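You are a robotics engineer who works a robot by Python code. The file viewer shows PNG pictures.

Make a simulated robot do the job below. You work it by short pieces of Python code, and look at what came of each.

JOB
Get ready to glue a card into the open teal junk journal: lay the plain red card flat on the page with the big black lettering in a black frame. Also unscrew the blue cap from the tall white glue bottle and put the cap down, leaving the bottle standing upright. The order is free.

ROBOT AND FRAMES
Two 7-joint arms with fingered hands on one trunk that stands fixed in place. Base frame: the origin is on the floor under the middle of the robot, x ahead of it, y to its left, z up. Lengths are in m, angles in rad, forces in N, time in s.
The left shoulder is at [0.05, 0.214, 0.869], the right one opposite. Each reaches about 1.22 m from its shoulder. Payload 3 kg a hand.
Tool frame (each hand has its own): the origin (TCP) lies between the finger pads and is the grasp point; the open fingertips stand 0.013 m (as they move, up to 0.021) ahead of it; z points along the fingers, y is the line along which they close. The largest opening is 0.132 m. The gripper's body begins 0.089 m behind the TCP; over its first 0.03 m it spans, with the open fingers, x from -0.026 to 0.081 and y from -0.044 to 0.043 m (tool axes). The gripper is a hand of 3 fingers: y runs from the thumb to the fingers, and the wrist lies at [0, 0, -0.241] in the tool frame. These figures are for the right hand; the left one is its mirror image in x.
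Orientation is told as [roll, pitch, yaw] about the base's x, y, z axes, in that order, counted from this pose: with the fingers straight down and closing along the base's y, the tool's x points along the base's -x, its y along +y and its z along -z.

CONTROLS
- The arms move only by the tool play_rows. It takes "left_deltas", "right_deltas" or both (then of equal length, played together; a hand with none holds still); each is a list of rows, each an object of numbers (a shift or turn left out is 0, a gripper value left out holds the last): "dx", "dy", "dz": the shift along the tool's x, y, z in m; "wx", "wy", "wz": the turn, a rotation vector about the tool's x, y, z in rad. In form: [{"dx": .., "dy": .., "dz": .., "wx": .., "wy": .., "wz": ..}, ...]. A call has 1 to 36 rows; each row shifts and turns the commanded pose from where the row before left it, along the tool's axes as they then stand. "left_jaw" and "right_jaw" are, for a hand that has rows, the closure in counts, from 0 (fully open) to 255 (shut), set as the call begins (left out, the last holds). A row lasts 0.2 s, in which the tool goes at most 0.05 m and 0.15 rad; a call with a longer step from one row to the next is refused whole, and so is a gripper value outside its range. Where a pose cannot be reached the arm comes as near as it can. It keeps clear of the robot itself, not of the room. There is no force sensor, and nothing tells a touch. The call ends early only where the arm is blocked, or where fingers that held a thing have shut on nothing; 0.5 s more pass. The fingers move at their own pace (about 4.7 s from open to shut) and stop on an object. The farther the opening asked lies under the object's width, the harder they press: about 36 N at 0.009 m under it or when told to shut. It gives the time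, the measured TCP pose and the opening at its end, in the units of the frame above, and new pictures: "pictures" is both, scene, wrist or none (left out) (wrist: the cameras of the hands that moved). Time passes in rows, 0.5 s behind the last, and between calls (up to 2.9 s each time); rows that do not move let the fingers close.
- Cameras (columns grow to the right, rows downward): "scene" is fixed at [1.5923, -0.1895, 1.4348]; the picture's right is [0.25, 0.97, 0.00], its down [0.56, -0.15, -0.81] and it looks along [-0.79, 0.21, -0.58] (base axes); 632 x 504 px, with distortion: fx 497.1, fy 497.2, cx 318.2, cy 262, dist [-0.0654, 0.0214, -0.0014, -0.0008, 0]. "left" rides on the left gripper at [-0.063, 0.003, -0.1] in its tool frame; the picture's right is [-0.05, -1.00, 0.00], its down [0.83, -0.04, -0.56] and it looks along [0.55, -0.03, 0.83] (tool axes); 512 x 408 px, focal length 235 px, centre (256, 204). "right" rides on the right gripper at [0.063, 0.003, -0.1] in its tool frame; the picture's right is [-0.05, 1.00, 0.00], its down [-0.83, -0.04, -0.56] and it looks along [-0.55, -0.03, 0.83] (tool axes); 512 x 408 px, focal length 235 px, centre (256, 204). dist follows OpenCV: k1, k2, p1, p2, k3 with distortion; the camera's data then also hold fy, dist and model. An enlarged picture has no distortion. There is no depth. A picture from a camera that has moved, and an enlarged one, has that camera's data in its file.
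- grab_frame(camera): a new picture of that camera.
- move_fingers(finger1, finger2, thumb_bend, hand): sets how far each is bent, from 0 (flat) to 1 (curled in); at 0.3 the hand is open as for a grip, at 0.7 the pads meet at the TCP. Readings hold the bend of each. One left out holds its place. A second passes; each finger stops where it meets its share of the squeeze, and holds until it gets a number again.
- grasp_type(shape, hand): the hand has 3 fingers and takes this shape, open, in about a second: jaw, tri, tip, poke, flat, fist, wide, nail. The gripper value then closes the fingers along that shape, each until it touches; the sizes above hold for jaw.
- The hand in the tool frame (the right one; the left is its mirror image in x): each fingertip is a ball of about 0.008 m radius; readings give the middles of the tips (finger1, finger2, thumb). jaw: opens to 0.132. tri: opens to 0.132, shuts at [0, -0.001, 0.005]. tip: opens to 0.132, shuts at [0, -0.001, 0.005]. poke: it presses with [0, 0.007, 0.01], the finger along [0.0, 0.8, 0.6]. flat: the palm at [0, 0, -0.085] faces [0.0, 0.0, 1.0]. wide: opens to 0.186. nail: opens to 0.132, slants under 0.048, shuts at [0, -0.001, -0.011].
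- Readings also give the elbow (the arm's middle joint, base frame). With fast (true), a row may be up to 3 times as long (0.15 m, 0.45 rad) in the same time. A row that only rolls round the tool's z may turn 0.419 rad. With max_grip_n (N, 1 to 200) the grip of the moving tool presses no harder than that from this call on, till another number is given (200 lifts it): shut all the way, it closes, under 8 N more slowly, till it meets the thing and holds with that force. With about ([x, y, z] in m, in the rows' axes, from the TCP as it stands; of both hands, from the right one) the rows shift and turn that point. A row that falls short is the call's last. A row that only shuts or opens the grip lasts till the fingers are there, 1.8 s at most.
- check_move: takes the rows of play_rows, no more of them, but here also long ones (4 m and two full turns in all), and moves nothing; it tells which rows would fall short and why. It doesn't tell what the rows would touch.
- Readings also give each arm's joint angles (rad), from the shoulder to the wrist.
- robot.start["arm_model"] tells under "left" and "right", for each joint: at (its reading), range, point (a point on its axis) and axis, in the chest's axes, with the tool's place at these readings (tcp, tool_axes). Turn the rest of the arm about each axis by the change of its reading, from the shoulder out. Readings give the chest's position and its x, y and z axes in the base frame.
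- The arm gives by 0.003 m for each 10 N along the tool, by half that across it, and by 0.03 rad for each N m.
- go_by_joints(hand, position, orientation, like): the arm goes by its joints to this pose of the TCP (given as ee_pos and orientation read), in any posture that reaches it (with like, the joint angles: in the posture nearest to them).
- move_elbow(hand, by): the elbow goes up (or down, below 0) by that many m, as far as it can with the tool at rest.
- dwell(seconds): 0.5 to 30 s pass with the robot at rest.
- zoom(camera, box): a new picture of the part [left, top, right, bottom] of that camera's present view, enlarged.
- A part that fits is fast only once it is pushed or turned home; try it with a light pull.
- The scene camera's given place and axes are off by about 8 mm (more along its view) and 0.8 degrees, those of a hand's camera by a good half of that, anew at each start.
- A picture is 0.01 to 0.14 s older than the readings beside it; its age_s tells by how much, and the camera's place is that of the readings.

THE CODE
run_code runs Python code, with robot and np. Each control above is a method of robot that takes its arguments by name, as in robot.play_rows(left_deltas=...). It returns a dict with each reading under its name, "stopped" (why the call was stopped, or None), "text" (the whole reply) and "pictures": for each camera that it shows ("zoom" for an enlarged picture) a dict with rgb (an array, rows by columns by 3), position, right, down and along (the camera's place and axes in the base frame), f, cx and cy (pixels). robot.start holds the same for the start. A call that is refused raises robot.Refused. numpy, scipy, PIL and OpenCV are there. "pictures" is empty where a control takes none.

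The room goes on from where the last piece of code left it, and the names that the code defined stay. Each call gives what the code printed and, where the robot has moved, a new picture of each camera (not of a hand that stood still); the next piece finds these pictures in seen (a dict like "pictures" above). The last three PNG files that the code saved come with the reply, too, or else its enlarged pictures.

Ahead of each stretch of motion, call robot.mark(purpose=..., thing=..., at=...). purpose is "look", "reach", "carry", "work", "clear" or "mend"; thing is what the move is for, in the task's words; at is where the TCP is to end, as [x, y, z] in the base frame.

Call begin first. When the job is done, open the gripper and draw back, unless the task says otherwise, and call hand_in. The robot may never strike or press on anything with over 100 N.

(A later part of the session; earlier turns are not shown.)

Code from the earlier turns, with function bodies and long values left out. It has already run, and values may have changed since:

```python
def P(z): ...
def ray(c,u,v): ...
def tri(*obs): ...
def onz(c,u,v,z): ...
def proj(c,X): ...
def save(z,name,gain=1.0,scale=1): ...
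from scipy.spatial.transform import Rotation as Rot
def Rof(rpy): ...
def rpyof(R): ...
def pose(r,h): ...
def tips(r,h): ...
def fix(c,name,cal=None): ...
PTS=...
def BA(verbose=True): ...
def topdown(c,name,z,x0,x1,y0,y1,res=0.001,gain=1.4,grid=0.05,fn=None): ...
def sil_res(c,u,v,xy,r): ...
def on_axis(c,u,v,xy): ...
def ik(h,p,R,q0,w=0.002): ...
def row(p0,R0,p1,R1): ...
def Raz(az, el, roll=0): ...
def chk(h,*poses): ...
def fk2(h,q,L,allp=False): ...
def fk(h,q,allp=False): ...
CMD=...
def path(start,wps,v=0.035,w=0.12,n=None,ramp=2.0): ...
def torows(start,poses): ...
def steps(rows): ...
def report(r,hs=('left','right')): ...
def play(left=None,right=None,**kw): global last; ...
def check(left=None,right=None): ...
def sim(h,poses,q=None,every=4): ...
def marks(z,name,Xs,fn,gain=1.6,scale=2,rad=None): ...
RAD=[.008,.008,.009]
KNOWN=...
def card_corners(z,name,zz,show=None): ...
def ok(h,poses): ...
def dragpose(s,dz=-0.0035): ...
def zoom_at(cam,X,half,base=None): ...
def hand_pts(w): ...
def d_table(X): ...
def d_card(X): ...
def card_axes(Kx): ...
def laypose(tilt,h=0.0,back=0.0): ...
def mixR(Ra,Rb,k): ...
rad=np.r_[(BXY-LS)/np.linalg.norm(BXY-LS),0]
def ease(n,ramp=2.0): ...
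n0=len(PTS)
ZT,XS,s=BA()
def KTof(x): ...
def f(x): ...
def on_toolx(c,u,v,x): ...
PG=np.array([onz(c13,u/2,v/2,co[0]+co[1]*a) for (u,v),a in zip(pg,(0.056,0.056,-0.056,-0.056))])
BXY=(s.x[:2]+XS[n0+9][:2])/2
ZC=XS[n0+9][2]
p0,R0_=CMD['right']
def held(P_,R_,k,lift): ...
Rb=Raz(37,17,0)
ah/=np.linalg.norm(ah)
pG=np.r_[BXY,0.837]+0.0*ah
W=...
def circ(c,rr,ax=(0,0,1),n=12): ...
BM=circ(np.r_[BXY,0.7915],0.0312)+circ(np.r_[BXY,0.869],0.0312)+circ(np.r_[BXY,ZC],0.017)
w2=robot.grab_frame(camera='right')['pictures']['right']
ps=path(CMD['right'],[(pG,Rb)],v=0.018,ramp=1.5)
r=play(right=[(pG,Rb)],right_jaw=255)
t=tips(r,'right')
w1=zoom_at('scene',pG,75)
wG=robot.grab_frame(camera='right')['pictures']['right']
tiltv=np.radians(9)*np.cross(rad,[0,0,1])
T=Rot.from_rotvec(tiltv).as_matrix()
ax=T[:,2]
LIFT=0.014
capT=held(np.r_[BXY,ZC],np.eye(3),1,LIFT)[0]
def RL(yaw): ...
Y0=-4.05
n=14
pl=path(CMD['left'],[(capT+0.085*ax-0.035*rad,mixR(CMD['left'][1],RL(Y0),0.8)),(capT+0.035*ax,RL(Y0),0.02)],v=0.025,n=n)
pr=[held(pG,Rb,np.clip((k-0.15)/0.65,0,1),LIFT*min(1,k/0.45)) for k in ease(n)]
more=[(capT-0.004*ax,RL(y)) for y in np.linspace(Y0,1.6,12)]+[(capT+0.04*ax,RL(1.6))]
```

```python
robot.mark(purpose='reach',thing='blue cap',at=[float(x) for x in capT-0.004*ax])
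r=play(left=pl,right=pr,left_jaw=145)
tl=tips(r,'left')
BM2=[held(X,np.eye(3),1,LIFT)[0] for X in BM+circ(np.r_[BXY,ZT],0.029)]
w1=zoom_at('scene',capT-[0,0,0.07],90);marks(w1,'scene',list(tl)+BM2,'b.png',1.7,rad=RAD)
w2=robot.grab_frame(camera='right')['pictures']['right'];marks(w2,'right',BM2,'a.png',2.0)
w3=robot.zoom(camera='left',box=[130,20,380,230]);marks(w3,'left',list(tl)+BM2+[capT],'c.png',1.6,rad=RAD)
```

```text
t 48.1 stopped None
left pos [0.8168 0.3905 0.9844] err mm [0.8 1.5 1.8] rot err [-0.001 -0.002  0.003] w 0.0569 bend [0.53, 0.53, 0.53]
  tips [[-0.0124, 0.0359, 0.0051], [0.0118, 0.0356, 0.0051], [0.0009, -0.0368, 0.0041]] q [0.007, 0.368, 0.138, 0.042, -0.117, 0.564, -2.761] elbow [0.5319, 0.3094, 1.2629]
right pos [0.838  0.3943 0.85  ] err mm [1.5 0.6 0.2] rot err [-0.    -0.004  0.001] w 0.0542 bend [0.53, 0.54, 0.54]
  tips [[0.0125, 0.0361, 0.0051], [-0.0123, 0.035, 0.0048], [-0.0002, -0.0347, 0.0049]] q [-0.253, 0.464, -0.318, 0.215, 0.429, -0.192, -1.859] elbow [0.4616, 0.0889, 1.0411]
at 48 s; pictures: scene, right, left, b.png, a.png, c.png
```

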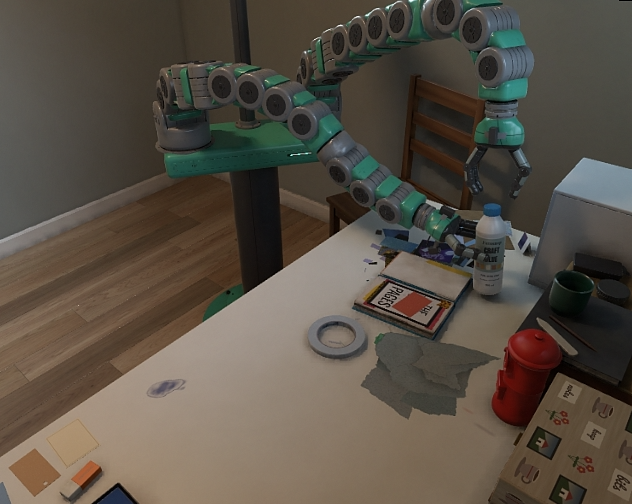

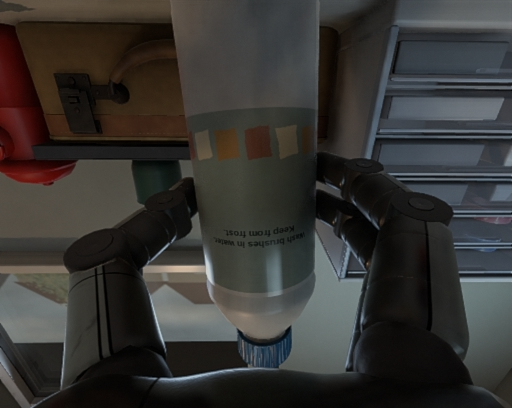

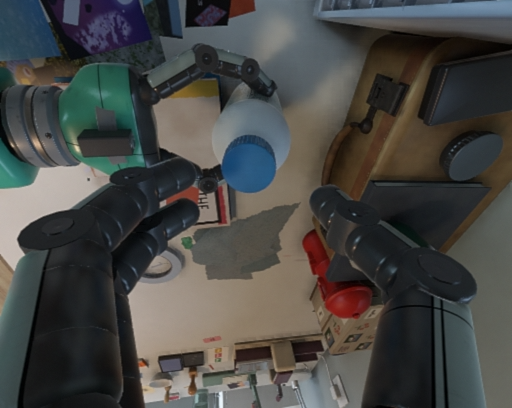

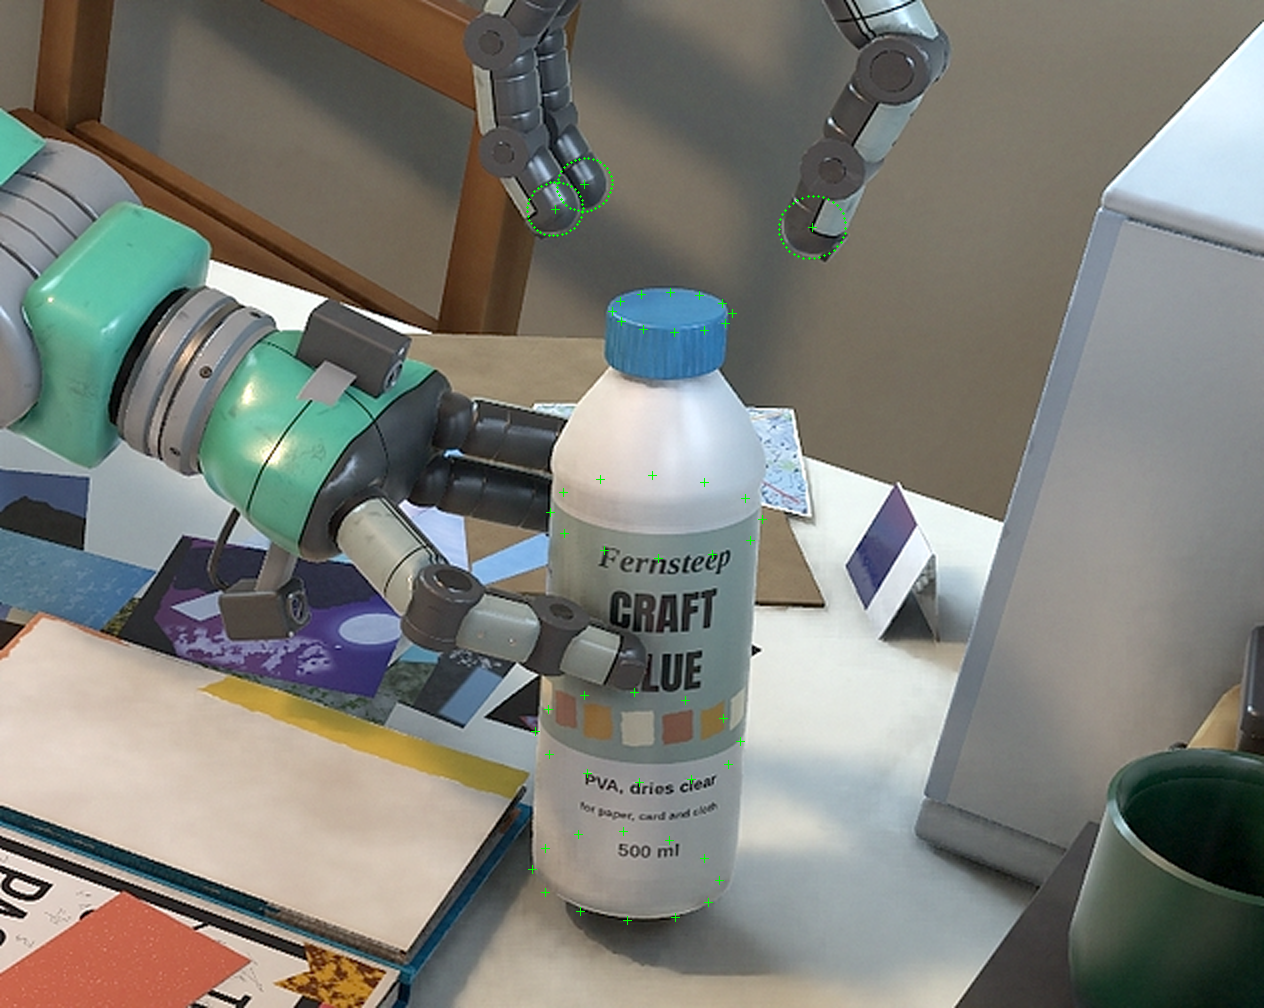

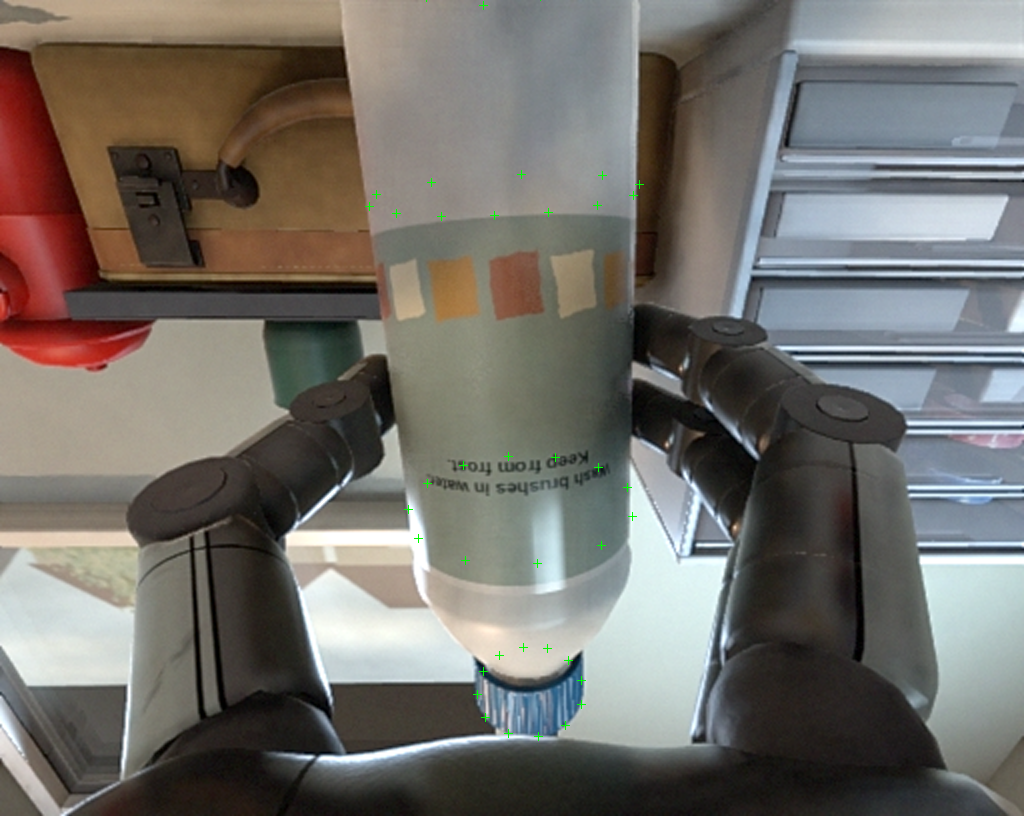

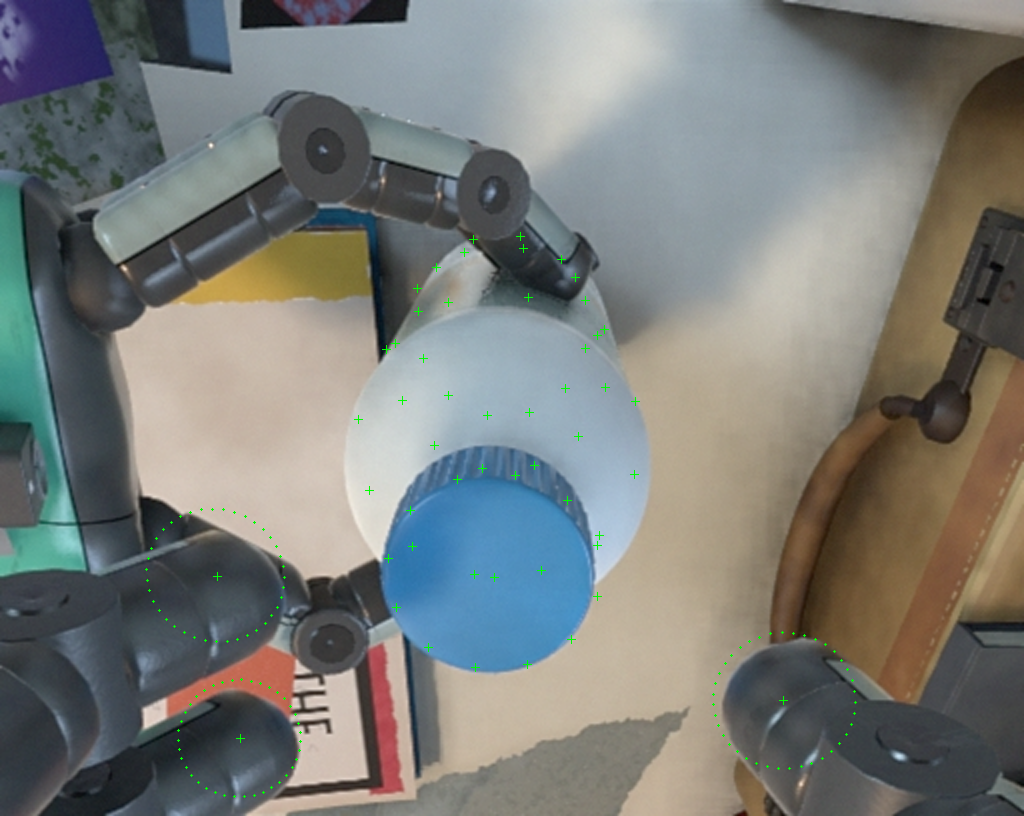

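```python
KNOWN+=[('left',w3,218/2,592/2,tl[0]),('left',w3,238/2,744/2,tl[1]),('left',w3,792/2,705/2,tl[2]),('scene',w1,555/2,208/2,tl[1]),('scene',w1,813/2,226/2,tl[2])]
PTS.append((None,[('scene',w1,667/2,310/2),('left',w3,489/2,579/2)]))
ZT,XS,s=BA();cap2=XS[-1];print(cap2,cap2-capT)
cT=(cap2+cap2+capT)/3
off=np.array([0,0.0015,0])
def cappose(y,h): return (cT+h*ax-RL(y)@off,RL(y))
HG=-0.0035
robot.mark(purpose='reach',thing='blue cap',at=[float(x) for x in cappose(Y0,HG)[0]])
ps=path(CMD['left'],[cappose(Y0,HG)],v=0.012,ramp=1.5)
r=play(left=ps,left_jaw=165)
tl=tips(r,'left');print((tl-cap2)@ax)
w1=zoom_at('scene',capT,50);marks(w1,'scene',list(tl),'b.png',1.7,rad=RAD)
w3=robot.zoom(camera='left',box=[130,70,380,280]);marks(w3,'left',list(tl)+[cap2],'c.png',1.6,rad=RAD)
```

```text
zt 0.7399139449063428 +- 0.00042056833707230926 rms 0.4881461311178812 max 2.0070416928877335
{'scene': array([ 0.002 ,  0.0016, -0.015 ,  0.0124, -0.0021,  0.0091]), 'right': array([-0.0003,  0.0026, -0.008 ,  0.0065,  0.0005,  0.0045]), 'left': array([ 0.0011, -0.0016,  0.0032, -0.0001,  0.007 , -0.0024])}
[0.8199 0.3897 0.9478] [-0.0014 -0.0005 -0.0002]
t 49.4 stopped None
left pos [0.822  0.3913 0.9458] err mm [-0.1  0.4  1.2] rot err [-0.001 -0.002  0.005] w 0.0459 bend [0.56, 0.56, 0.56]
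  tips [[-0.0116, 0.0313, 0.005], [0.0115, 0.0319, 0.0044], [0.0003, -0.0313, 0.0032]] q [0.009, 0.372, 0.14, 0.066, -0.113, 0.527, -2.754] elbow [0.5361, 0.3137, 1.2477]
[-0.0074 -0.0068 -0.0055]
at 49 s; pictures: scene, left, b.png, c.png
```

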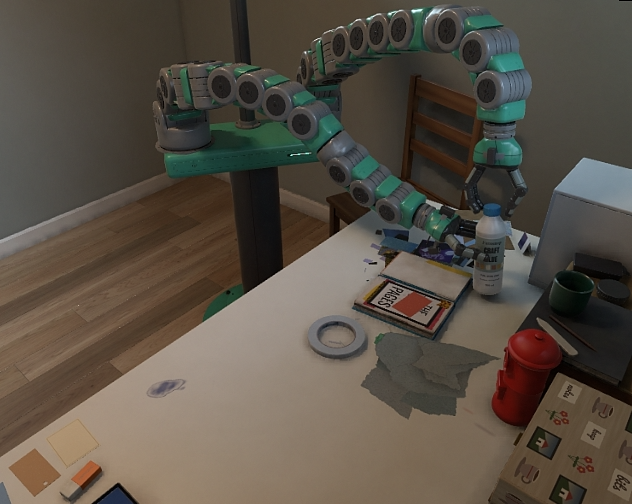

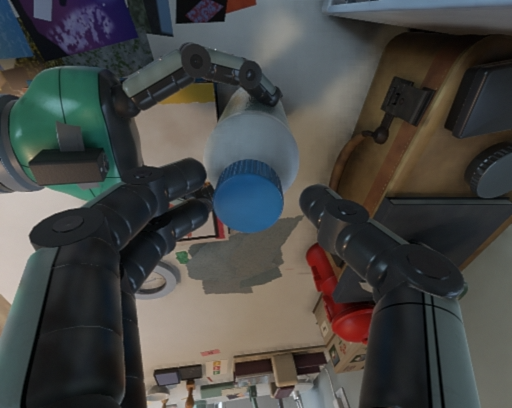

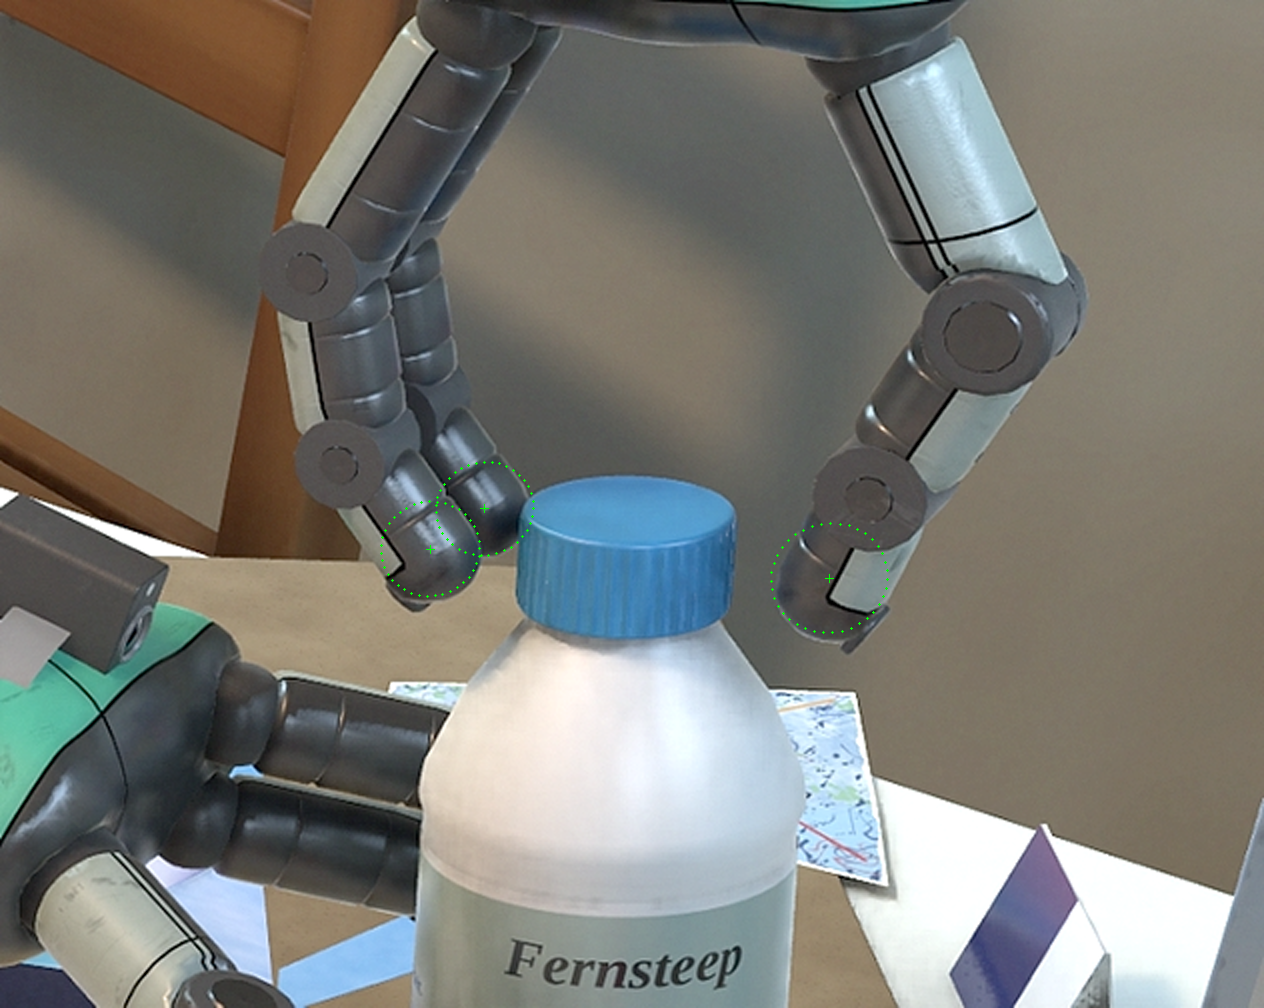

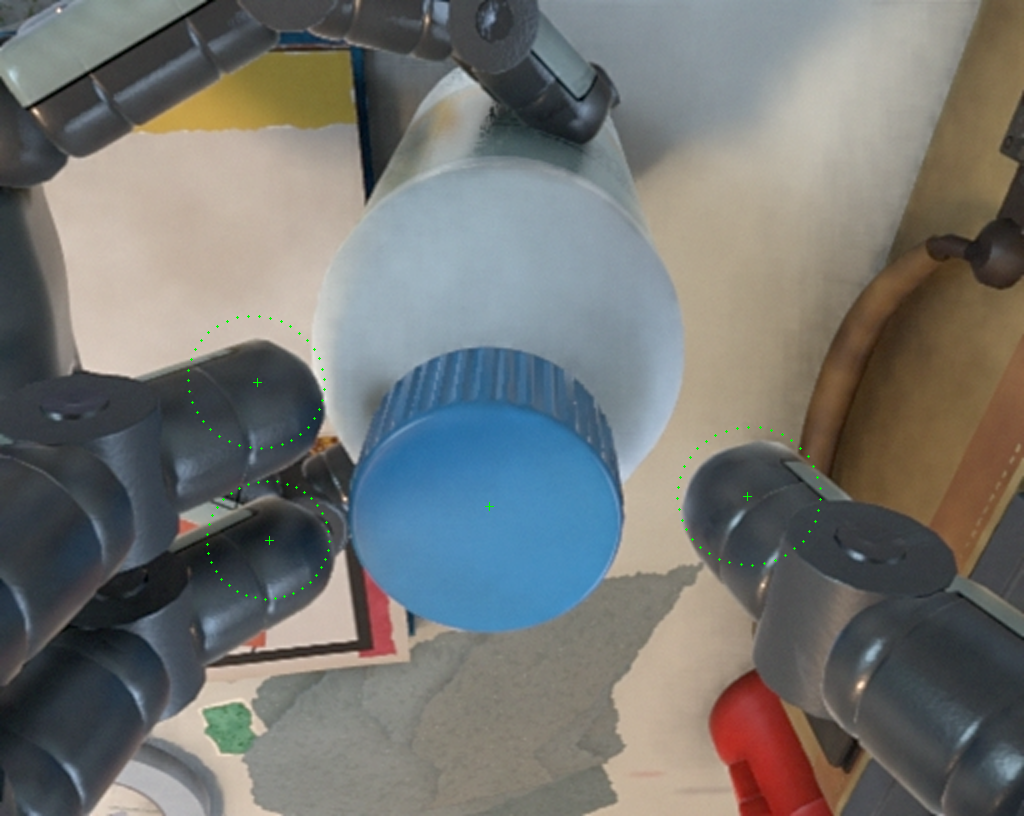

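```python
r=play(left=[CMD['left']],left_jaw=255);report(r,['right'])
tl=tips(r,'left');print((tl-cap2)@ax)
w1=zoom_at('scene',capT,50);marks(w1,'scene',list(tl)+[cap2],'b.png',1.7,rad=RAD)
w3=robot.zoom(camera='left',box=[130,70,380,280]);marks(w3,'left',list(tl)+[cap2],'c.png',1.6,rad=RAD)
w2=robot.zoom(camera='right',box=[180,240,350,380]);marks(w2,'right',[],'a.png',2.0)
```

```text
t 51.5 stopped None
left pos [0.8219 0.3911 0.9454] err mm [-0.2  0.2  0.8] rot err [-0.     0.001  0.001] w 0.0267 bend [0.62, 0.63, 0.63]
  tips [[-0.0117, 0.022, 0.0049], [0.0113, 0.0211, 0.0045], [-0.0003, -0.0186, 0.0032]] q [0.009, 0.374, 0.14, 0.065, -0.112, 0.529, -2.759] elbow [0.5366, 0.31, 1.2445]
t 51.5 stopped None
right pos [0.8375 0.3944 0.8504] err mm [1.  0.7 0.6] rot err [-0.    -0.004  0.004] w 0.0542 bend [0.53, 0.54, 0.54]
  tips [[0.0125, 0.0361, 0.0051], [-0.0123, 0.035, 0.0048], [-0.0002, -0.0347, 0.0049]] q [-0.251, 0.463, -0.319, 0.216, 0.426, -0.194, -1.854] elbow [0.4616, 0.0889, 1.0411]
[-0.0076 -0.0072 -0.0059]
at 52 s; pictures: scene, left, b.png, c.png, a.png
```

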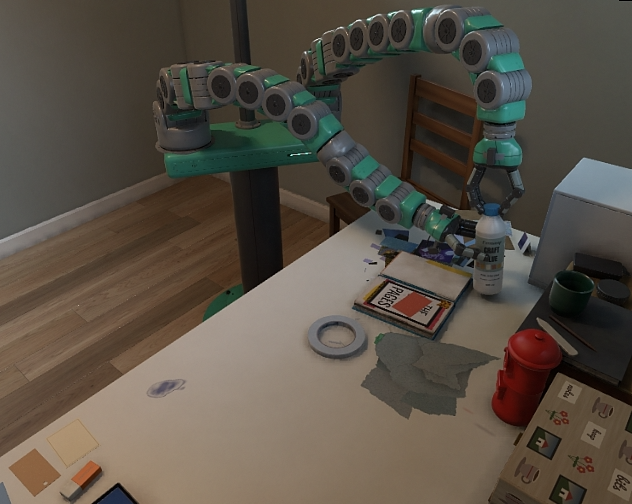

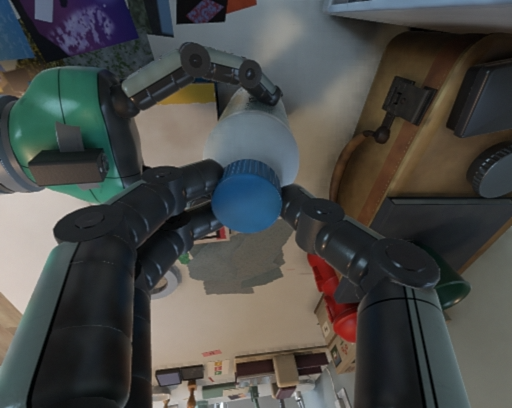

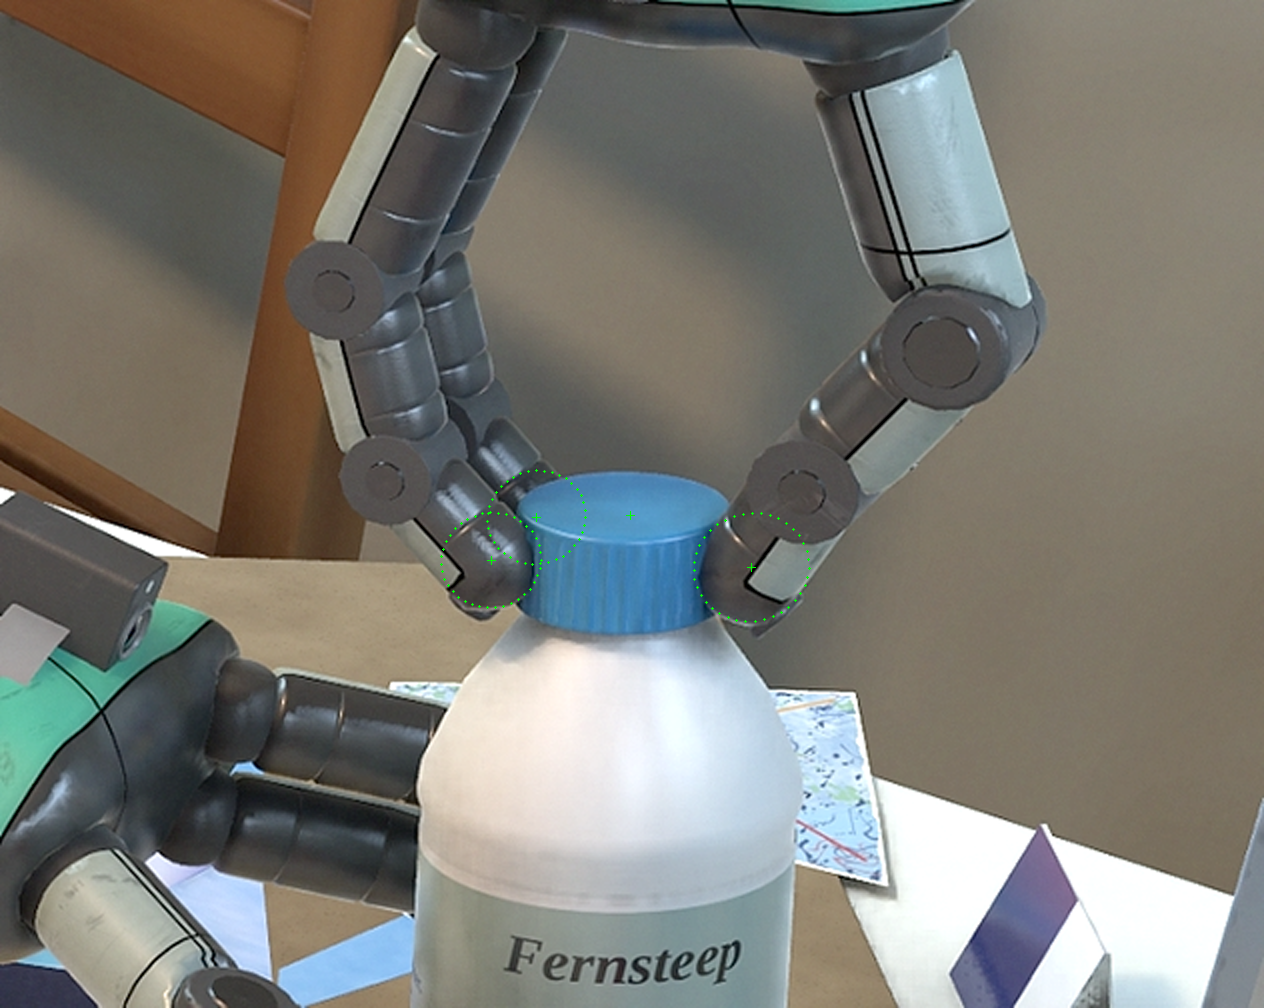

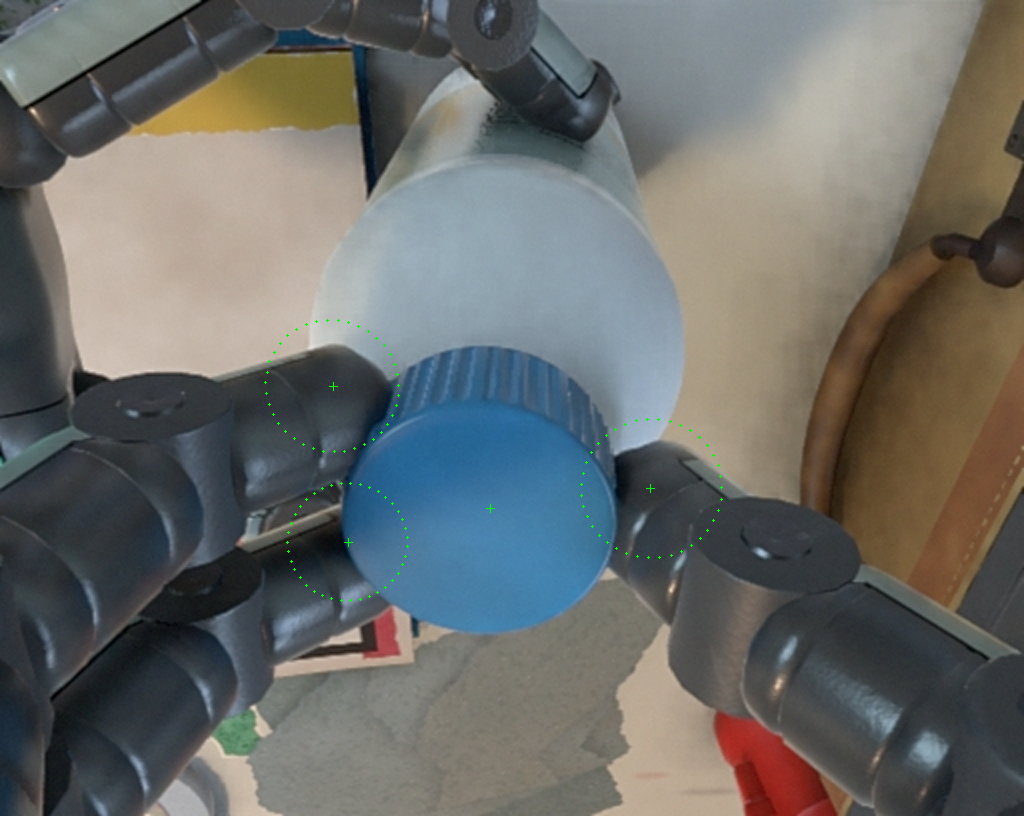

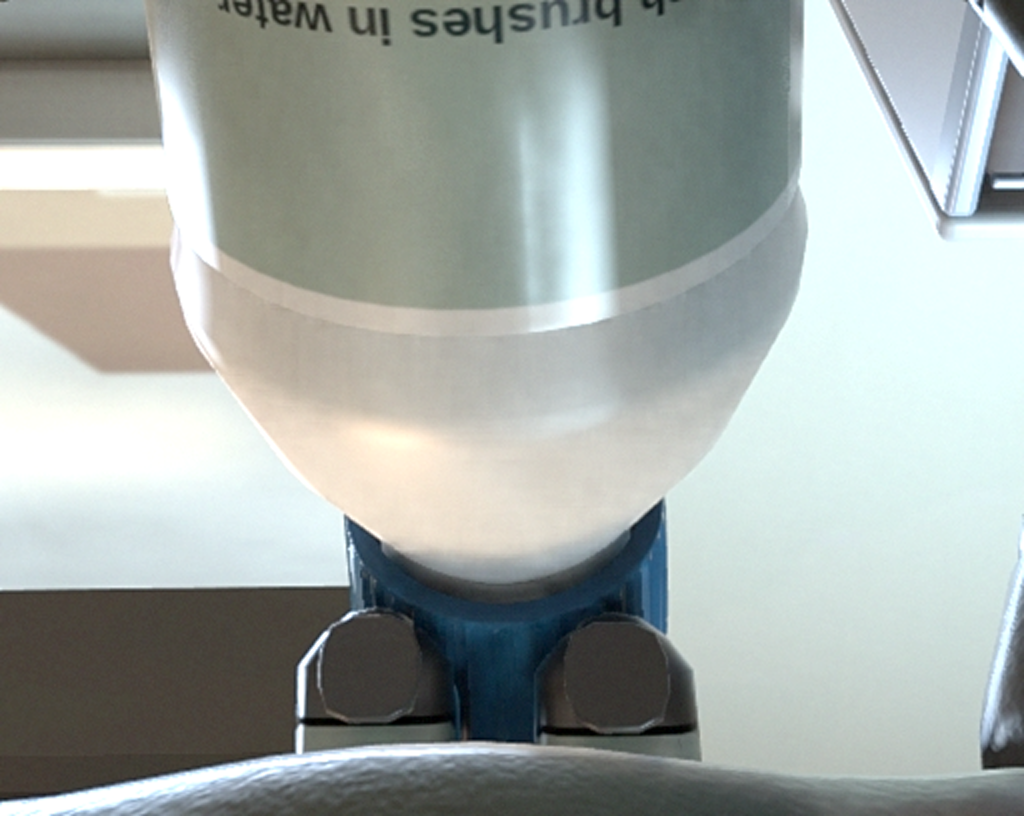

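```python
off=np.array([0,0.003,0]);cT=CMD['left'][0]+RL(Y0)@off
PITCH=0.003
def turn(y): return cappose(y,PITCH*(y-Y0)/(2*np.pi))
robot.mark(purpose='work',thing='blue cap',at=[float(x) for x in turn(1.55)[0]])
Y1=Y0+1.2
ps=[turn(Y0+1.2*k) for k in ease(10,1.5)]
check(left=ps)
r=play(left=ps);report(r,['right'])
def look_cap():
    w1=zoom_at('scene',capT-[0,0,0.02],55);marks(w1,'scene',[cap2],'b.png',1.7)
    w3=robot.zoom(camera='left',box=[130,70,380,280]);marks(w3,'left',[cap2],'c.png',1.6)
    w2=robot.zoom(camera='right',box=[180,240,350,380]);marks(w2,'right',[],'a.png',2.0)
look_cap()
```

```text
[(10, np.float64(0.0004), np.float64(0.138))]
every row is in reach
left fingertips at the last pose, as now bent (base frame): [[0.815, 0.368, 0.939], [0.837, 0.376, 0.944], [0.814, 0.41, 0.943]]
t 54.8 stopped stopped in row 10 (left hand): the held thing left the tool; the commanded pose is now the measured one
left pos [0.8211 0.39   0.9506] err mm [ 2.3 -2.   5.9] rot err [-0.002 -0.005  0.006] w 0.0 bend [0.72, 0.71, 0.72]
  tips [[-0.0117, 0.0029, 0.0029], [0.0123, 0.0071, 0.0027], [-0.0004, 0.0018, 0.0005]] q [-0.194, 0.391, 0.264, 0.017, -0.182, 0.56, -1.625] elbow [0.5397, 0.2972, 1.2289]
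time_s: 54.8
left_ee_pos: [0.8211, 0.39, 0.9506]
left_orientation: [0.014, 0.161, -2.843]
left_gripper_width: 0.0
left_shape: jaw
left_bend: [0.72, 0.71, 0.72]
left_fingertips: [[-0.0117, 0.0029, 0.0029], [0.0123, 0.0071, 0.0027], [-0.0004, 0.0018, 0.0005]]
left_joint angles: [-0.194, 0.391, 0.264, 0.017, -0.182, 0.56, -1.625]
left_elbow: [0.5397, 0.2972, 1.2289]
right_ee_pos: [0.8372, 0.397, 0.8497]
right_orientation: [-0.407, -1.381, 1.047]
right_gripper_width: 0.0538
right_shape: jaw
right_bend: [0.53, 0.53, 0.54]
right_fingertips: [[0.0114, 0.0354, 0.0038], [-0.0125, 0.0362, 0.006], [-0.0007, -0.0348, 0.0029]]
right_joint angles: [-0.271, 0.461, -0.307, 0.215, 0.435, -0.182, -1.873]
right_elbow: [0.4655, 0.0921, 1.0457]
left joints allow a turn about the tool's z of: [1.396, -4.538]
chest position: [-0.0002, -0.0007, 0.9543]
chest axes: [[1.0, 0.0, 0.0], [0.0, 1.0, 0.0], [0.0, 0.0, 1.0]]
stopped in row 10 (left hand): the held thing left the tool; the commanded pose is now the measured one
t 54.8 stopped stopped in row 10 (left hand): the held thing left the tool; the commanded pose is now the measured one
right pos [0.8372 0.397  0.8497] err mm [ 0.7  3.3 -0.1] rot err [-0.022  0.011  0.004] w 0.0538 bend [0.53, 0.53, 0.54]
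  tips [[0.0114, 0.0354, 0.0038], [-0.0125, 0.0362, 0.006], [-0.0007, -0.0348, 0.0029]] q [-0.271, 0.461, -0.307, 0.215, 0.435, -0.182, -1.873] elbow [0.4655, 0.0921, 1.0457]
at 55 s; pictures: scene, left, b.png, c.png, a.png
```

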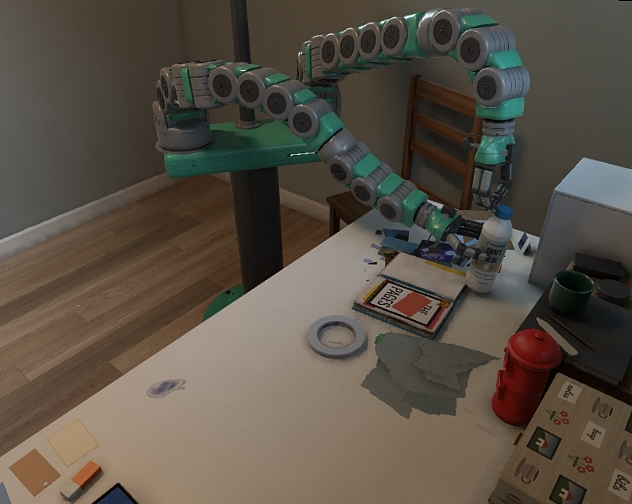

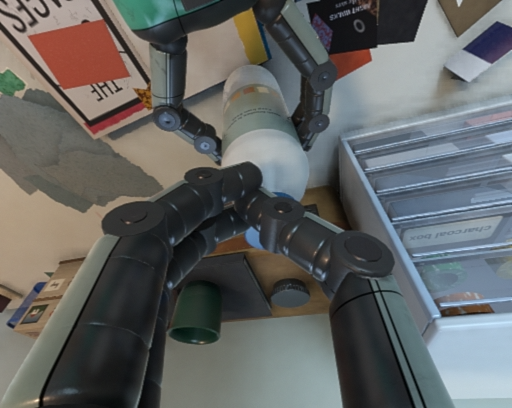

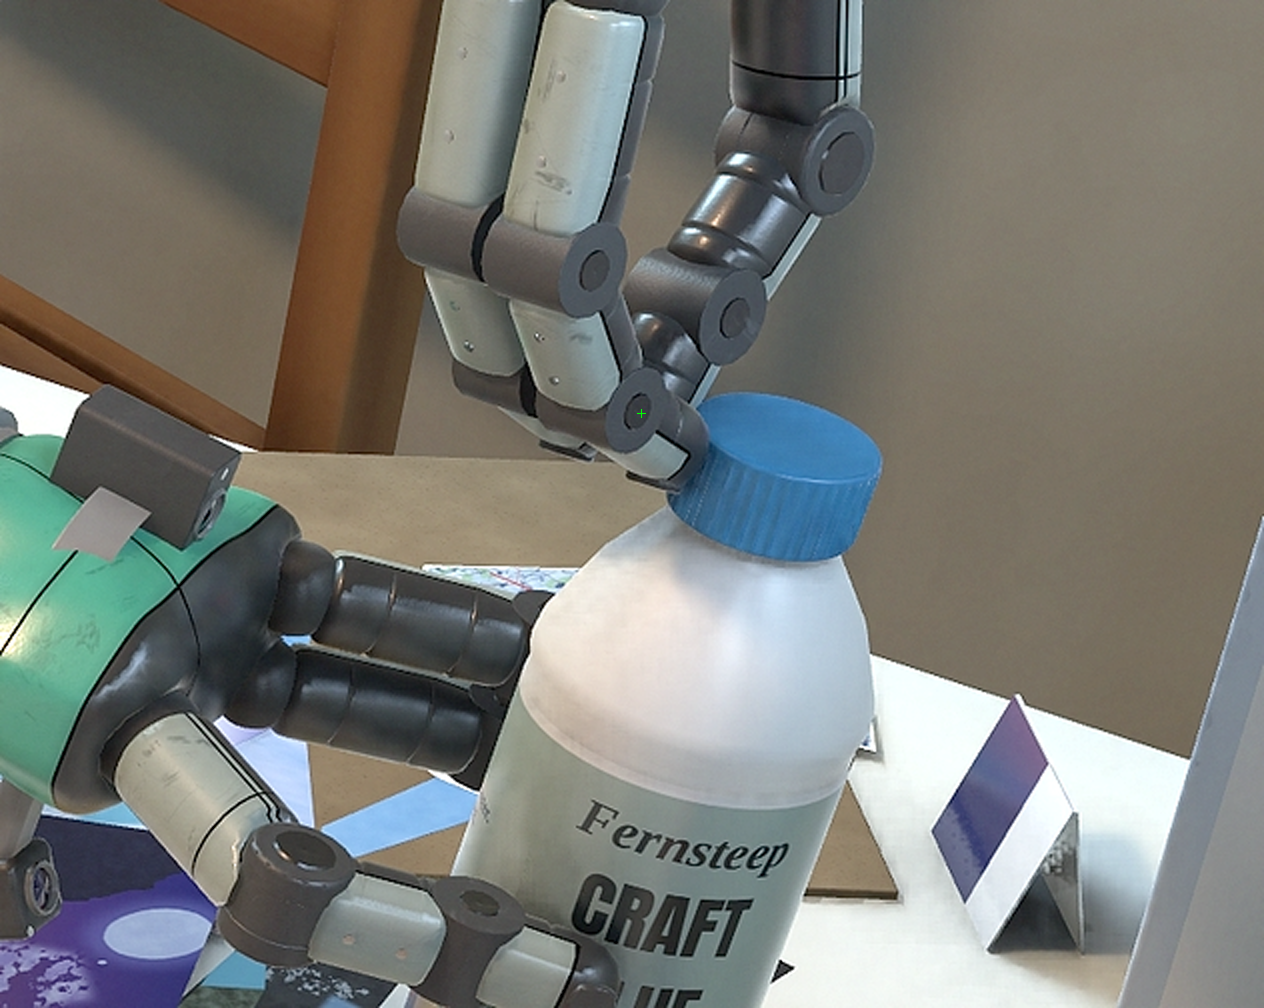

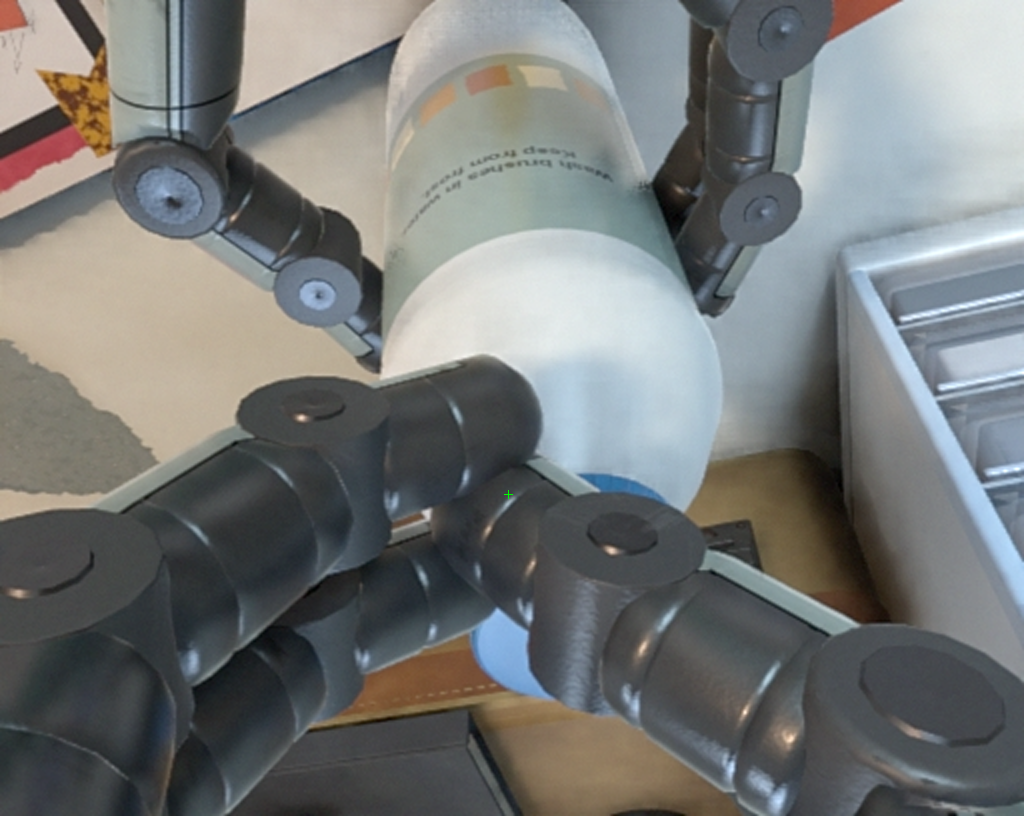

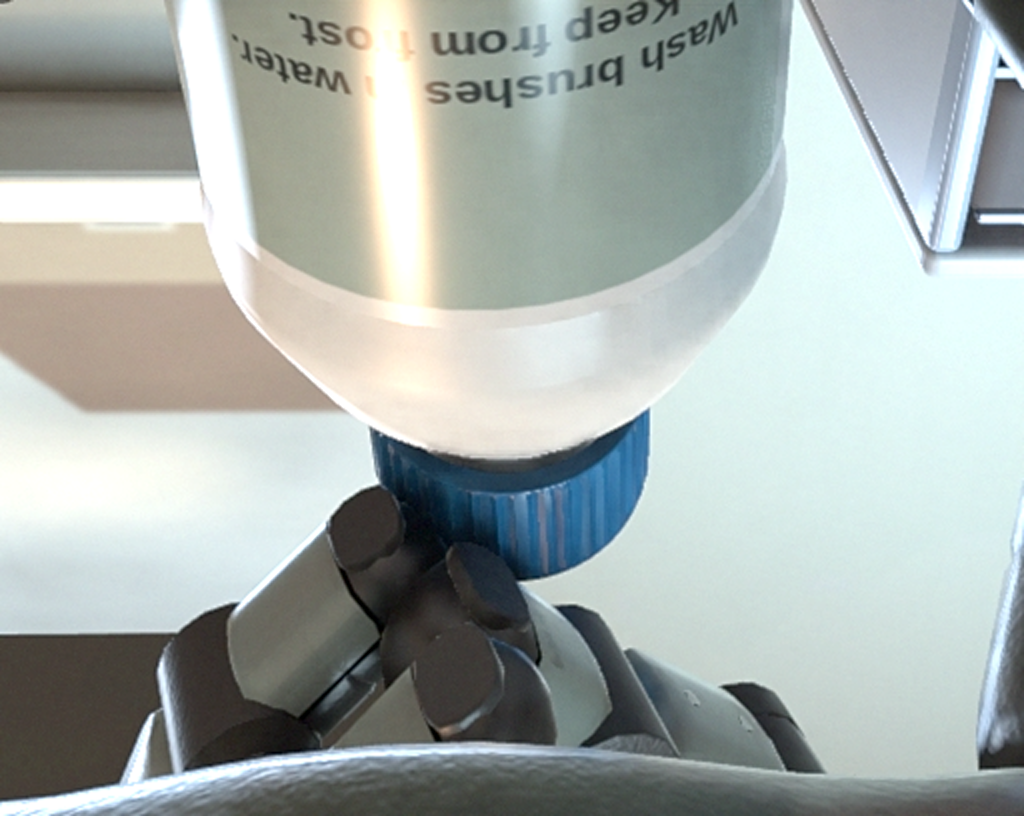

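```python
CMD['left']=pose(r,'left')
v1=robot.zoom(camera='scene',box=[340,190,540,350]);marks(v1,'scene',list(PG)+[XS[n0+8]],'a.png',1.7)
v2=robot.zoom(camera='scene',box=[435,195,565,305]);marks(v2,'scene',[],'b.png',1.7)
v3=robot.grab_frame(camera='right')['pictures']['right'];marks(v3,'right',[],'c.png',2.0)
```

```text
at 55 s; pictures: a.png, b.png, c.png
```

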